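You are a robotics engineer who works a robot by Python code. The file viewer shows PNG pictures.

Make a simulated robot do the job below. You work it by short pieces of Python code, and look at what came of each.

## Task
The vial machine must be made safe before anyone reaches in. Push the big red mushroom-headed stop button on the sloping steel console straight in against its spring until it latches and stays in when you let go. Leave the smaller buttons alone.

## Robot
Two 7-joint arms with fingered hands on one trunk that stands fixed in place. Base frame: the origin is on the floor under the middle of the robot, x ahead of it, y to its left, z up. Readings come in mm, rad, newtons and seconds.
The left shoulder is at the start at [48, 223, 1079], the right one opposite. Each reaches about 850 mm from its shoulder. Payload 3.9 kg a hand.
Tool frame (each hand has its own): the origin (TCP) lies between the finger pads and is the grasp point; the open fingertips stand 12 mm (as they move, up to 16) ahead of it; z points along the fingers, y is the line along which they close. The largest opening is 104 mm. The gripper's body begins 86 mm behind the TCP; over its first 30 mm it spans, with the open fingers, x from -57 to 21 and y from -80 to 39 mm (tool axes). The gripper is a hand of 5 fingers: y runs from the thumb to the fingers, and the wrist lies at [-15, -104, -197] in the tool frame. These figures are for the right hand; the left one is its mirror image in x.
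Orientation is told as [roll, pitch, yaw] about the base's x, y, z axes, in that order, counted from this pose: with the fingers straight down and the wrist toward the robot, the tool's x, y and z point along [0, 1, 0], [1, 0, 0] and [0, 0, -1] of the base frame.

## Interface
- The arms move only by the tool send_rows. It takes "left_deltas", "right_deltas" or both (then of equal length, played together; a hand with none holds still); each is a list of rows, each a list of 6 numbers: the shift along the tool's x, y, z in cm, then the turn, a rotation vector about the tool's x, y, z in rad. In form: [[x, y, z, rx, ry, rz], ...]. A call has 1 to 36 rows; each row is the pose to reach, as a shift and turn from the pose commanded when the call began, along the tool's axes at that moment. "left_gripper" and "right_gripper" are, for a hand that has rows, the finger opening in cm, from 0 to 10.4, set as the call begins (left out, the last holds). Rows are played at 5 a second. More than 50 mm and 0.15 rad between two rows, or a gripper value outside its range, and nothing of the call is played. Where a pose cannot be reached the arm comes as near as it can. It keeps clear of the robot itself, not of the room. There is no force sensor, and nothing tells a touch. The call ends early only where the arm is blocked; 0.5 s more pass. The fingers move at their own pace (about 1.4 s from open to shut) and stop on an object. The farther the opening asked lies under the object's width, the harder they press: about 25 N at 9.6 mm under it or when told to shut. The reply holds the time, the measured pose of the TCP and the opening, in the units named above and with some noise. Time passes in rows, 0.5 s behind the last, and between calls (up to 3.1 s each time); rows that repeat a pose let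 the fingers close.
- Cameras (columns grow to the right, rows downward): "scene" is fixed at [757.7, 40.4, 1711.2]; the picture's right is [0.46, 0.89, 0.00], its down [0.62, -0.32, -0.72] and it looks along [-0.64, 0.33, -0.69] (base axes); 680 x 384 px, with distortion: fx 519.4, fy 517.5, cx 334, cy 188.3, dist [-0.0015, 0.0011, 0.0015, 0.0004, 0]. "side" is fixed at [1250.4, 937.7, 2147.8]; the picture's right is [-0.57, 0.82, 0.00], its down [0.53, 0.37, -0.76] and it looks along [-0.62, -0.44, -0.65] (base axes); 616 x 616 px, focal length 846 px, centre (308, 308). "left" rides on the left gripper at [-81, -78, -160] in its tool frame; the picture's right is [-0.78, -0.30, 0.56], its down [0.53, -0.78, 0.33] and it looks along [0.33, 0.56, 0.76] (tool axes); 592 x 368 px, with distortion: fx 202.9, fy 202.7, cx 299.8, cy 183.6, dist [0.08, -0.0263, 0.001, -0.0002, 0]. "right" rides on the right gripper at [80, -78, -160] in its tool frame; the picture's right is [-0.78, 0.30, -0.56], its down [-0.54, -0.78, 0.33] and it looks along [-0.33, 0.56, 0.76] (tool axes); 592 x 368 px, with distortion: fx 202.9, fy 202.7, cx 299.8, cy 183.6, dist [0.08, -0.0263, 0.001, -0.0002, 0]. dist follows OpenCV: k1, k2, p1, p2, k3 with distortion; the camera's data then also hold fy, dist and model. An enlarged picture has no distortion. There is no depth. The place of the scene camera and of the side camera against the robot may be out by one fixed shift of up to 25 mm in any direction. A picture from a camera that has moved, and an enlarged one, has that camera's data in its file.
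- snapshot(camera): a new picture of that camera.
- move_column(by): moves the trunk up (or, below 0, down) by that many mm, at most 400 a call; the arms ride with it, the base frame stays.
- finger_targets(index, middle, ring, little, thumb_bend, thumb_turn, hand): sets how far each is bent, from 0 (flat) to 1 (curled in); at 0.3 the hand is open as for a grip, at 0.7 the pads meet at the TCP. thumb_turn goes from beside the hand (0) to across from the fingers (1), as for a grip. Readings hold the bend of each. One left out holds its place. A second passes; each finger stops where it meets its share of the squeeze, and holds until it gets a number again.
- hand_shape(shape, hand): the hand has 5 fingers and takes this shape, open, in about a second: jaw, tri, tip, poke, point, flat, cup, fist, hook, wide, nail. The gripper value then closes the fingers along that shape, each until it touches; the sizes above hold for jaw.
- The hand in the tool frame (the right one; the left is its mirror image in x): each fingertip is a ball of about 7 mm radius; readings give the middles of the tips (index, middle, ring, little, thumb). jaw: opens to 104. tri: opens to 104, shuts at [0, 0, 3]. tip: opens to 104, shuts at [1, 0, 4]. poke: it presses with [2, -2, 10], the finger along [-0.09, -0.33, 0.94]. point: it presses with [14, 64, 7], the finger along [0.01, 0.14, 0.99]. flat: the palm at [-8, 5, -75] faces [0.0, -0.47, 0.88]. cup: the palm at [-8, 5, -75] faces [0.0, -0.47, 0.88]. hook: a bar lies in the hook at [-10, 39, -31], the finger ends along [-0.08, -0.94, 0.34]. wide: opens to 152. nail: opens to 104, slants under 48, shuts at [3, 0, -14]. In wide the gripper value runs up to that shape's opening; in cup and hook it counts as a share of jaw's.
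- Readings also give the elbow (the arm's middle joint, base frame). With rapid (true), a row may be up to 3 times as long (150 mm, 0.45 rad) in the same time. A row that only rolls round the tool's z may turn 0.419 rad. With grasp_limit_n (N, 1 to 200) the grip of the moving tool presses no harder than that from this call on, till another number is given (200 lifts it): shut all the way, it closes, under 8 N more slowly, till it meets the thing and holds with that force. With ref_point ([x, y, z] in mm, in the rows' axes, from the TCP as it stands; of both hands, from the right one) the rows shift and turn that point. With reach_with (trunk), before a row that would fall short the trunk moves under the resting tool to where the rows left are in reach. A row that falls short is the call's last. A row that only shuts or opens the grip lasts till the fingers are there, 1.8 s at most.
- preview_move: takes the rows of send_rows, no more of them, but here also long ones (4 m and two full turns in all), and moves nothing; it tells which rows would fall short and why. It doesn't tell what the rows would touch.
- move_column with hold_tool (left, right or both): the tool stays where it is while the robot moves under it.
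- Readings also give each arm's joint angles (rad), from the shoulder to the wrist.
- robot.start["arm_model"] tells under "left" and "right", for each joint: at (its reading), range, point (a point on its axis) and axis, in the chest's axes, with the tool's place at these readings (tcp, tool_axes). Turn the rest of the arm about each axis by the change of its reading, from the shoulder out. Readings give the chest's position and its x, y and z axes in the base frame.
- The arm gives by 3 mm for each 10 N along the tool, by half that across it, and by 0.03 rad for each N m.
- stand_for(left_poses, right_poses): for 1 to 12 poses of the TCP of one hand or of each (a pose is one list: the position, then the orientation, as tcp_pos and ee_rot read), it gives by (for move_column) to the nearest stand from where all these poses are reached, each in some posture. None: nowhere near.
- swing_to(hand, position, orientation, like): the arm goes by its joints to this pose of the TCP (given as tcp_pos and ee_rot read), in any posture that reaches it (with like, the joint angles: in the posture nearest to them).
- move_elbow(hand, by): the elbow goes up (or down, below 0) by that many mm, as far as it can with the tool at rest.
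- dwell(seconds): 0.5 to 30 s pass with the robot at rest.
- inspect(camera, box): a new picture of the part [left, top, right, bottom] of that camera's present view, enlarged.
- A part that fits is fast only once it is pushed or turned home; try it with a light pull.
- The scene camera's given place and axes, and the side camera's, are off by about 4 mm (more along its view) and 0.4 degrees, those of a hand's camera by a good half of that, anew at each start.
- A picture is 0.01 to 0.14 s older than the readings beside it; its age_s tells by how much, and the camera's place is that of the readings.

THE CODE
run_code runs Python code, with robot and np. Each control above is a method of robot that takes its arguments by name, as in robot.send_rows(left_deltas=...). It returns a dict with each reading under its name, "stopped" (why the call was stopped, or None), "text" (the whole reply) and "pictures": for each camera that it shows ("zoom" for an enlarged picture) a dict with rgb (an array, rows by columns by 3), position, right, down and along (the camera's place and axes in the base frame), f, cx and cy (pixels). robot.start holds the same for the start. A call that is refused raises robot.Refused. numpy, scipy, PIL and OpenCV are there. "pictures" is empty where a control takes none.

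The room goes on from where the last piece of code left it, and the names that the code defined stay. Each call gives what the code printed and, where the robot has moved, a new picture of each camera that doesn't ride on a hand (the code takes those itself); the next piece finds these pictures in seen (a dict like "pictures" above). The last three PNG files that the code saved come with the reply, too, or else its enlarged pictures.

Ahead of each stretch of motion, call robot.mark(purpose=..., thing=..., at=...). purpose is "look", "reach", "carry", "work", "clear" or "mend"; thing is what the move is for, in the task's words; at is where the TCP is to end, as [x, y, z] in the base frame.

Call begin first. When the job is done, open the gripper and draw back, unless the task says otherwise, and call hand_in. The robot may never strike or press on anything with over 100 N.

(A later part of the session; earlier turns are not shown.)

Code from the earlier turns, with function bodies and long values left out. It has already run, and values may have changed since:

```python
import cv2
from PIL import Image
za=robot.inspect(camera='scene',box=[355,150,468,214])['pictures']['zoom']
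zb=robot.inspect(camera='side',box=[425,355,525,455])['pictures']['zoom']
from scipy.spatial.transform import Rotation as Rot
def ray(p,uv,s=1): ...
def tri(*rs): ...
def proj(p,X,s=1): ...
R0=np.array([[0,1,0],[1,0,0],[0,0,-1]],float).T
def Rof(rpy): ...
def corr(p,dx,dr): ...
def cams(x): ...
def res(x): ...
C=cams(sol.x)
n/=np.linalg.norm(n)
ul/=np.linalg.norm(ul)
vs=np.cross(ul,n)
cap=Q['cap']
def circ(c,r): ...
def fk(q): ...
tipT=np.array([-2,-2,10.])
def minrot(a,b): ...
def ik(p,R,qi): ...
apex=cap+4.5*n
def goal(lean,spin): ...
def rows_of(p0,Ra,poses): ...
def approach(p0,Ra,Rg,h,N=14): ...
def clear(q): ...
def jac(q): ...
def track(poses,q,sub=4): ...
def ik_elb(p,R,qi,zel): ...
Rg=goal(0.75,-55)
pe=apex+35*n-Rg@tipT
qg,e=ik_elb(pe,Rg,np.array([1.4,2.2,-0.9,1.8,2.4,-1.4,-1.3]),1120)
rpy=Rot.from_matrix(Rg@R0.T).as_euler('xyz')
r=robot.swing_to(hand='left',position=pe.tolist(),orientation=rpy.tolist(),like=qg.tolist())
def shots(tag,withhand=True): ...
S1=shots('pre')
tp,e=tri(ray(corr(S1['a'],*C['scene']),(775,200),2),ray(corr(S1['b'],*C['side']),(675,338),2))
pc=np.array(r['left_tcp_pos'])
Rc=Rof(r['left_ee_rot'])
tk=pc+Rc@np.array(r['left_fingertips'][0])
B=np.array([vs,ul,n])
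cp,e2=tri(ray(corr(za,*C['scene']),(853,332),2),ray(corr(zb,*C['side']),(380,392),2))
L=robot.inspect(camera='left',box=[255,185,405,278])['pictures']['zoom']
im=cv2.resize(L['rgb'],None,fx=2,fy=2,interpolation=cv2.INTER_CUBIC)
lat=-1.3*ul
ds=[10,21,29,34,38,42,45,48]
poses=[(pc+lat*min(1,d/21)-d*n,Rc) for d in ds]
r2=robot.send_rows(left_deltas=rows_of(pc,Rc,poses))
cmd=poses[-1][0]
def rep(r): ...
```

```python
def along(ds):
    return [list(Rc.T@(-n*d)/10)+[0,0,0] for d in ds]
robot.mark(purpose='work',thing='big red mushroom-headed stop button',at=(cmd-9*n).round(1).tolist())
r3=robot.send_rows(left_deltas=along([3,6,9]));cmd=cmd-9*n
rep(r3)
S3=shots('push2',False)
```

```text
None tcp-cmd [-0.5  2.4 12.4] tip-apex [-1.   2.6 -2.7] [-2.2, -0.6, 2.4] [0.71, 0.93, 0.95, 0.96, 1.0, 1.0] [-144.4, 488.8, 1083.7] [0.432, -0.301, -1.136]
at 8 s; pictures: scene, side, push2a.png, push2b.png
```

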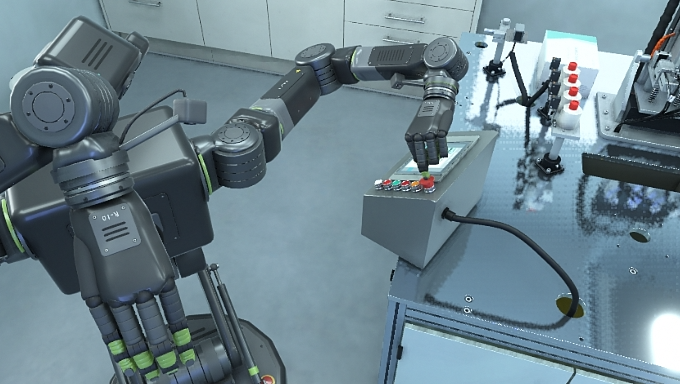

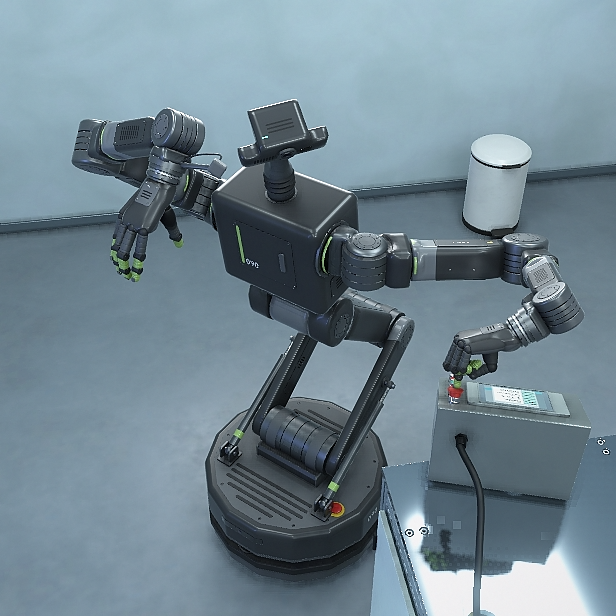

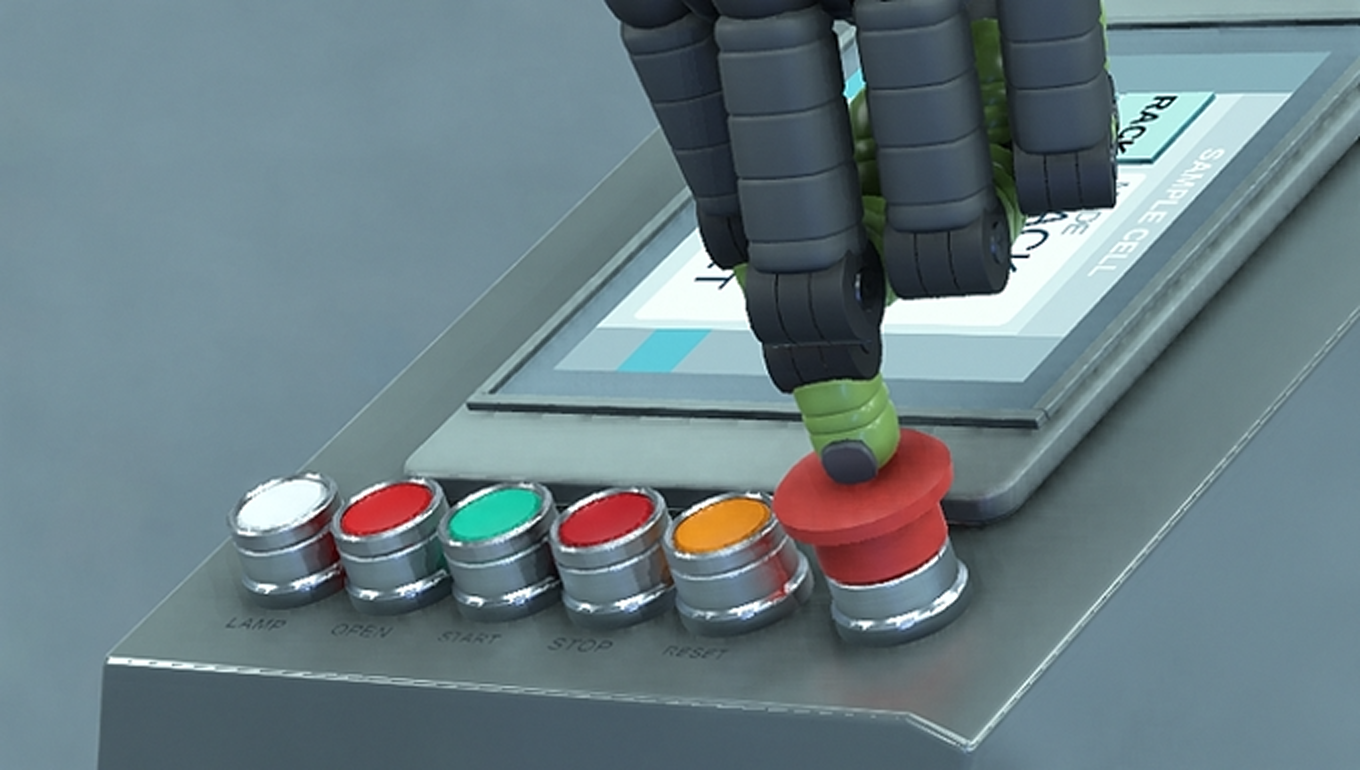

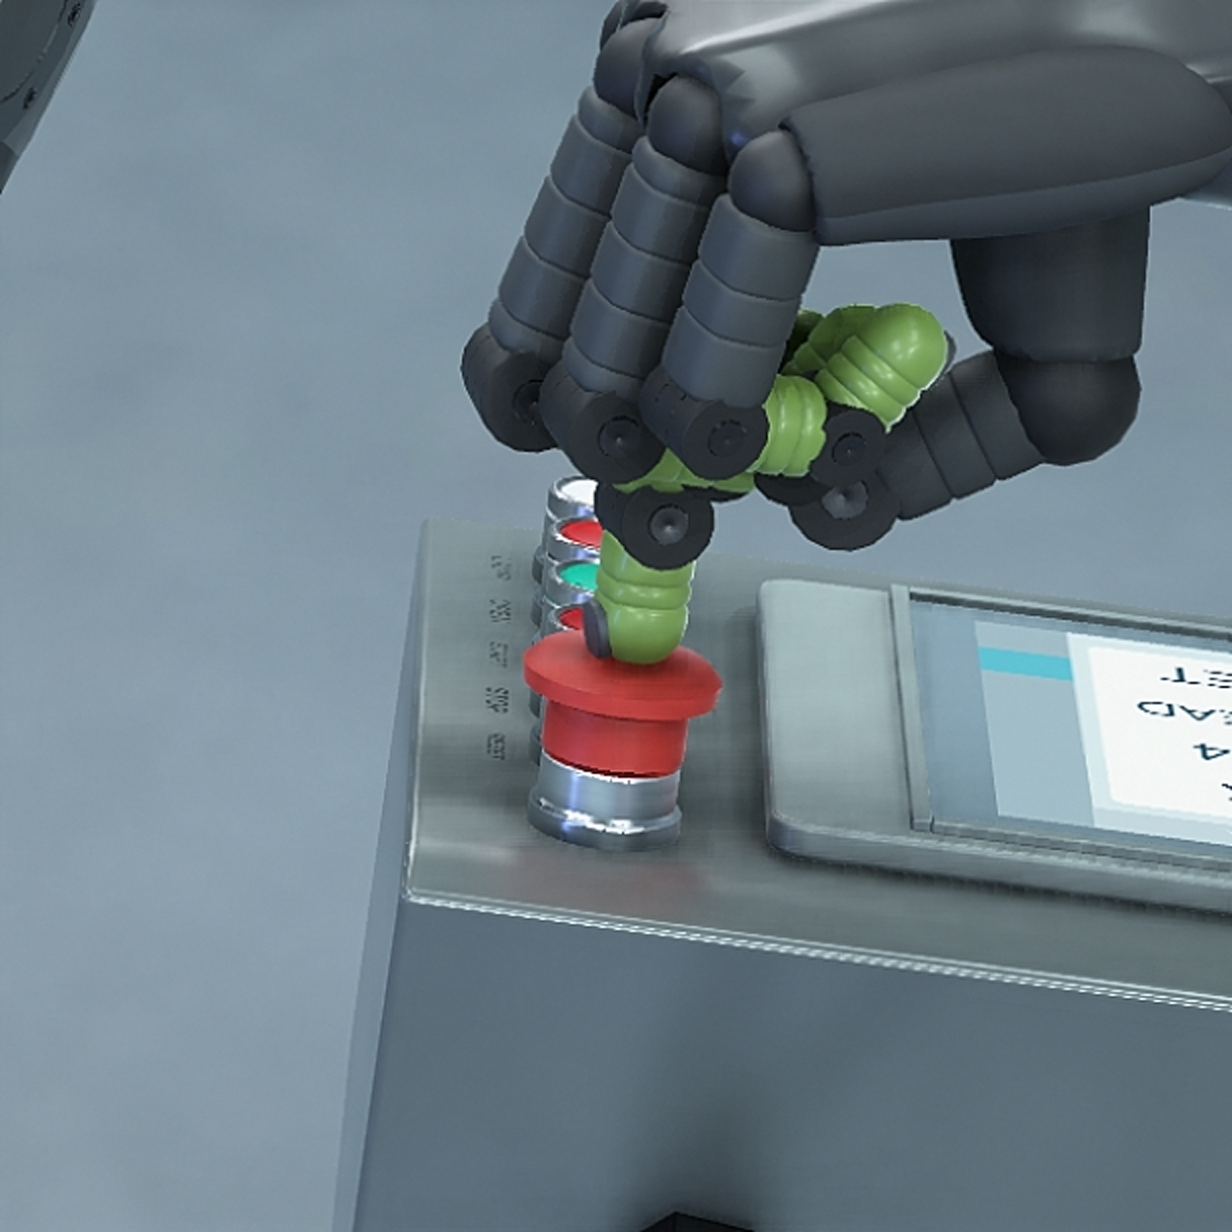

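```python
up=np.array([0,0,1.])
offs=[10*n,26*n,50*n,75*n+8*up,92*n+28*up,100*n+50*up,102*n+62*up]
rows=[list(Rc.T@o/10)+[0,0,0] for o in offs]
print(robot.preview_move(left_deltas=rows)['text'])
robot.mark(purpose='clear',thing='big red mushroom-headed stop button',at=(cmd+offs[-1]).round(1).tolist())
r4=robot.send_rows(left_deltas=rows);cmd=cmd+offs[-1]
rep(r4)
S4=shots('rel',False)
```

```text
every row is in reach
left fingertips at the last pose, as now bent (base frame): [[182.0, 509.0, 1181.0], [165.0, 521.0, 1228.0], [172.0, 532.0, 1240.0], [177.0, 540.0, 1251.0], [157.0, 512.0, 1217.0]]
None tcp-cmd [-0.5  0.2  1. ] tip-apex [ 27.8   0.3 142.7] [-2.2, -0.6, 2.4] [0.71, 0.93, 0.95, 0.96, 1.0, 1.0] [-124.2, 497.3, 1119.7] [0.427, -0.292, -1.129]
at 10 s; pictures: scene, side, rela.png, relb.png
```

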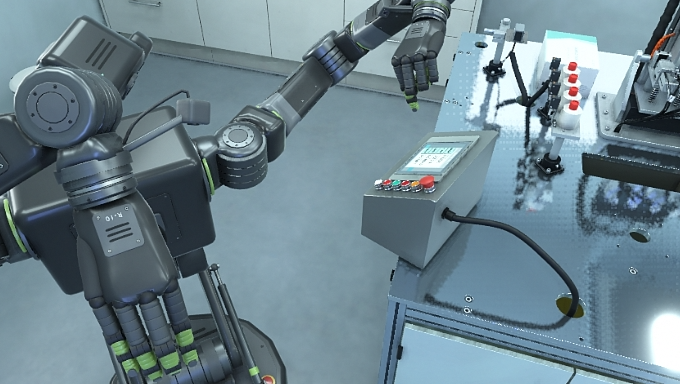

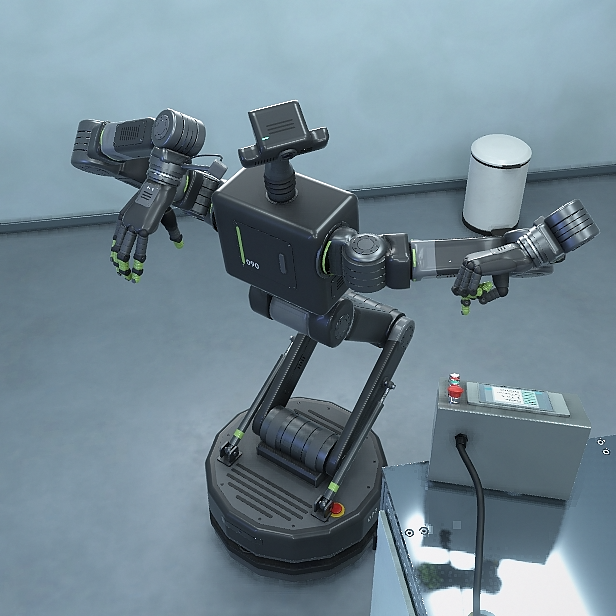

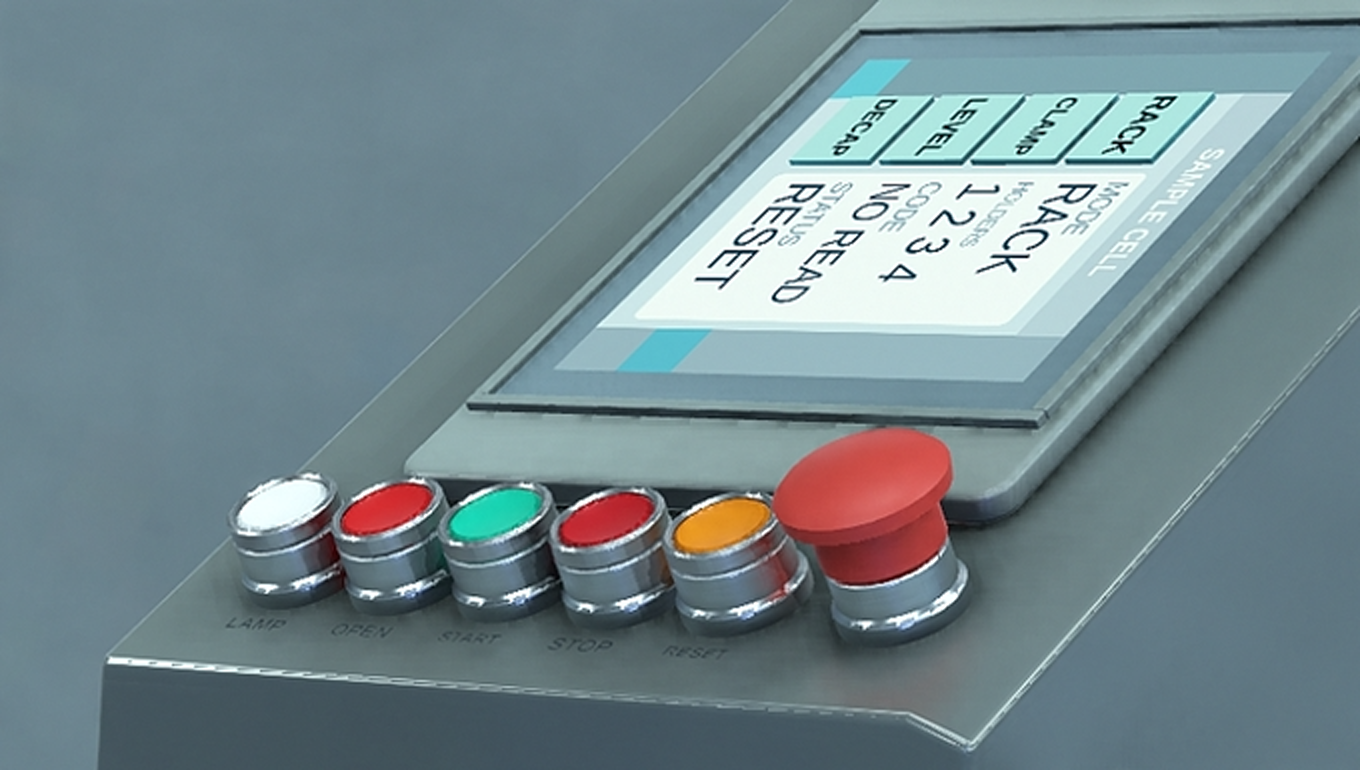

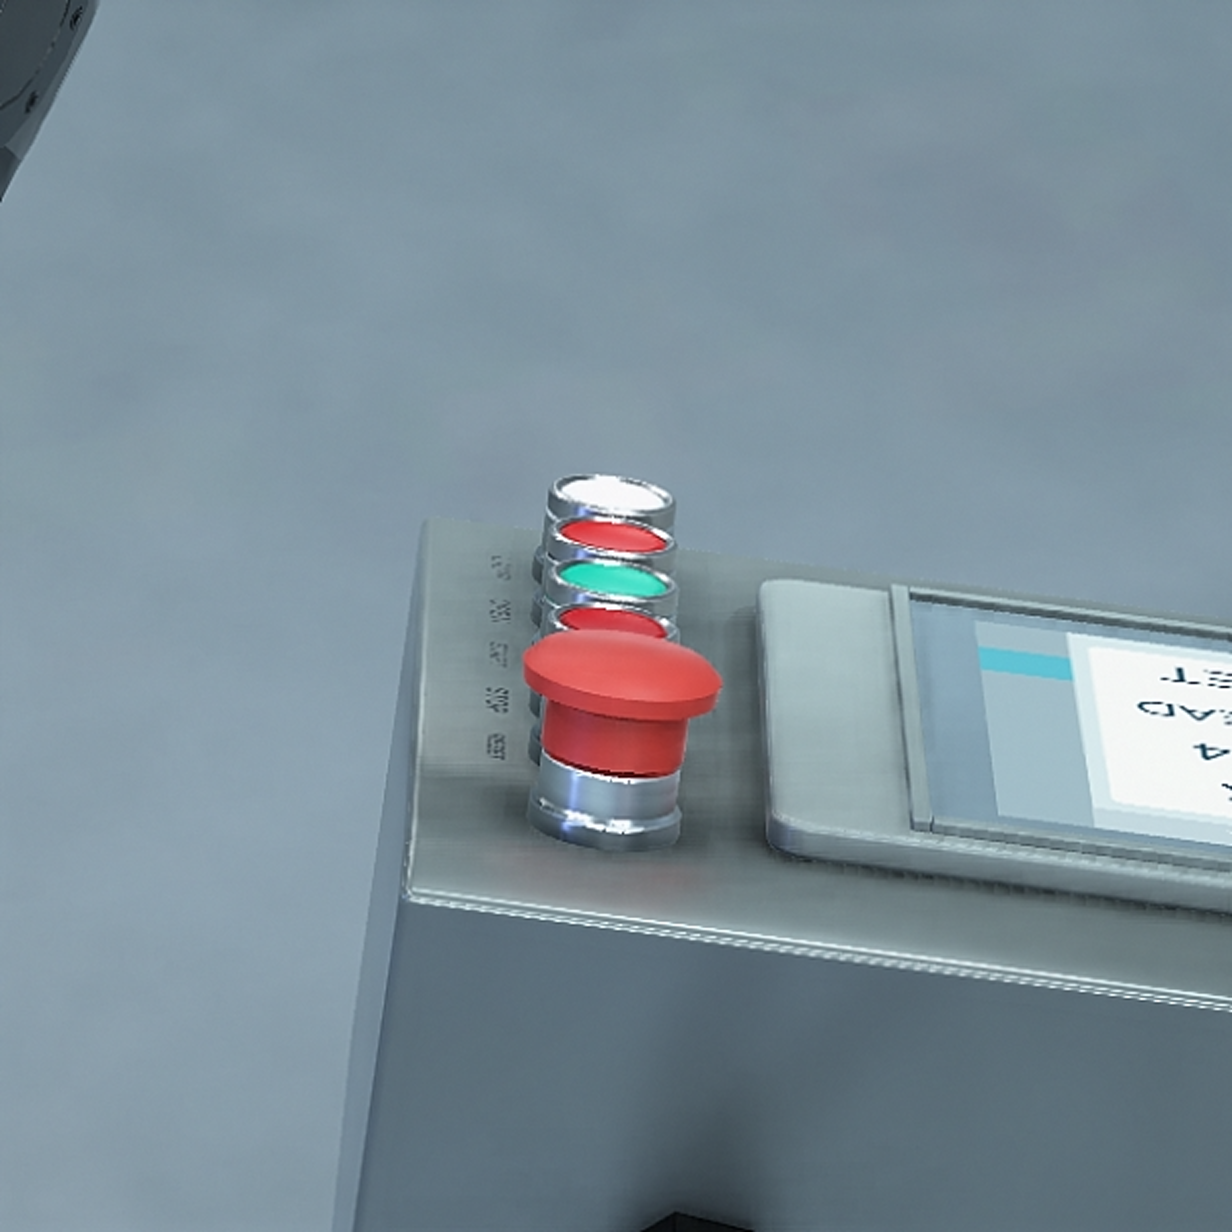

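```python
robot.mark(purpose='clear',thing='big red mushroom-headed stop button',at=cmd.round(1).tolist())
r5=robot.hand_shape(shape='jaw',hand='left')
print(r5['stopped'],r5['left_gripper_width'],r5['left_tcp_pos'])
S5=shots('end',False)
```

```text
None 97.3 [181.4, 510.9, 1184.0]
at 11 s; pictures: scene, side, enda.png, endb.png
```

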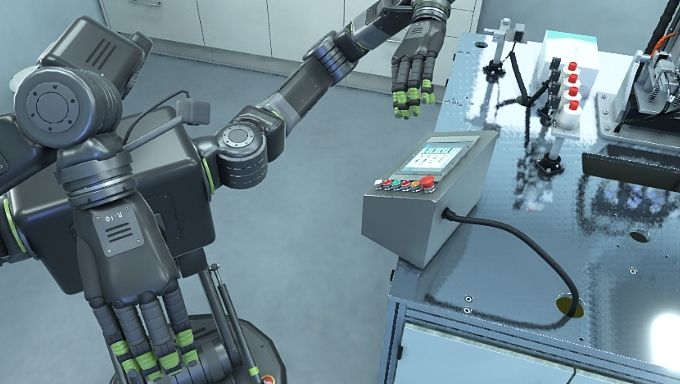

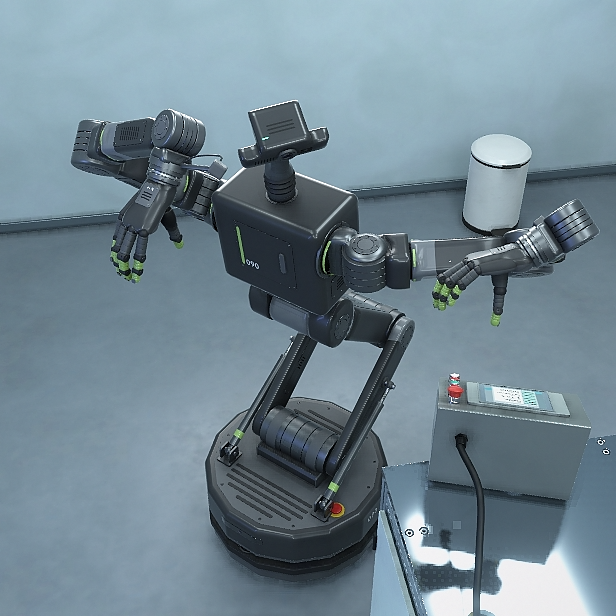

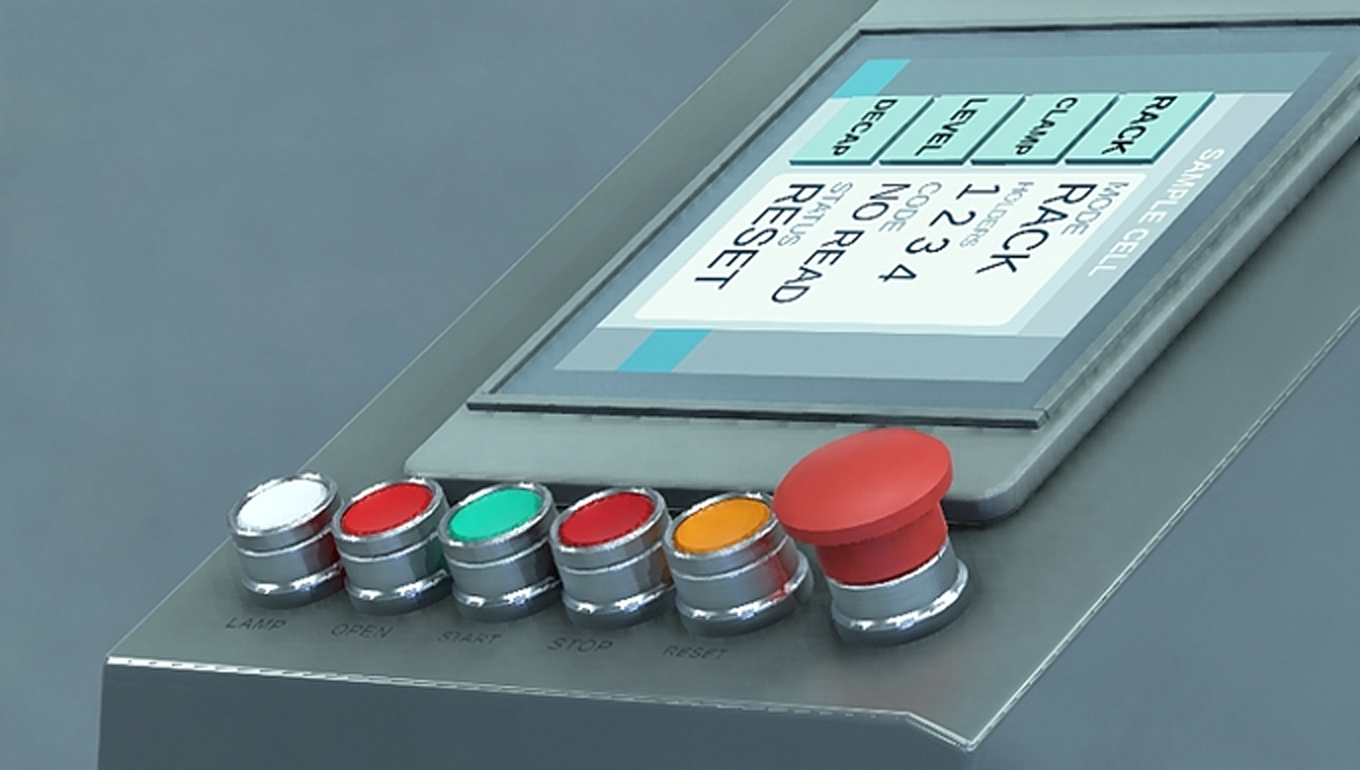

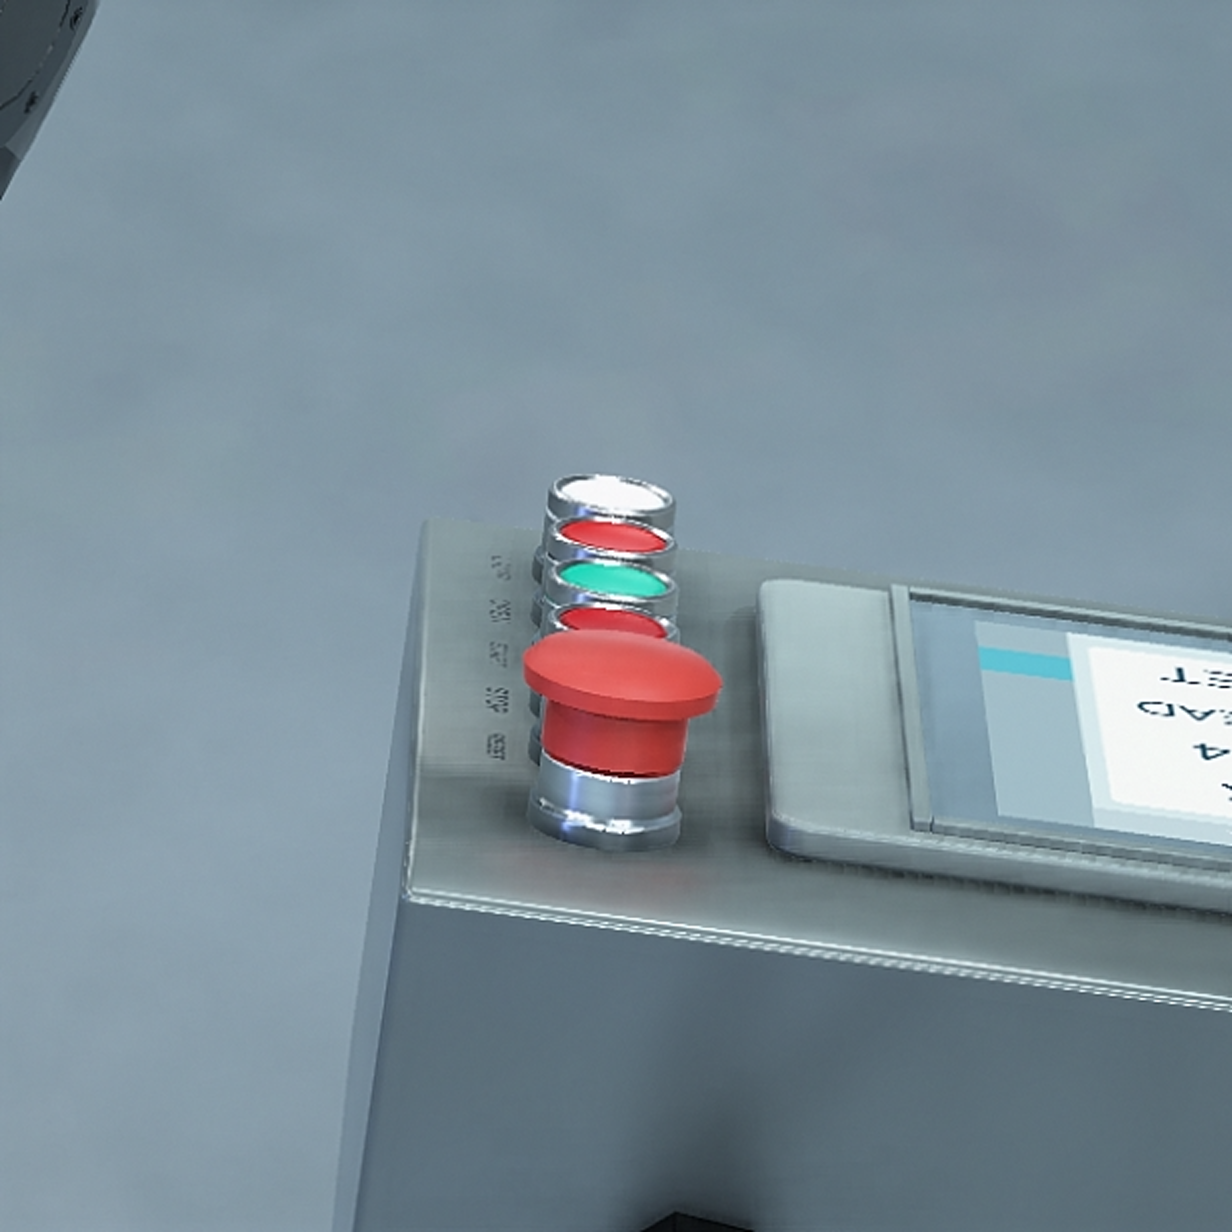

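Request:
hand_in()

```text
Handed in.
```

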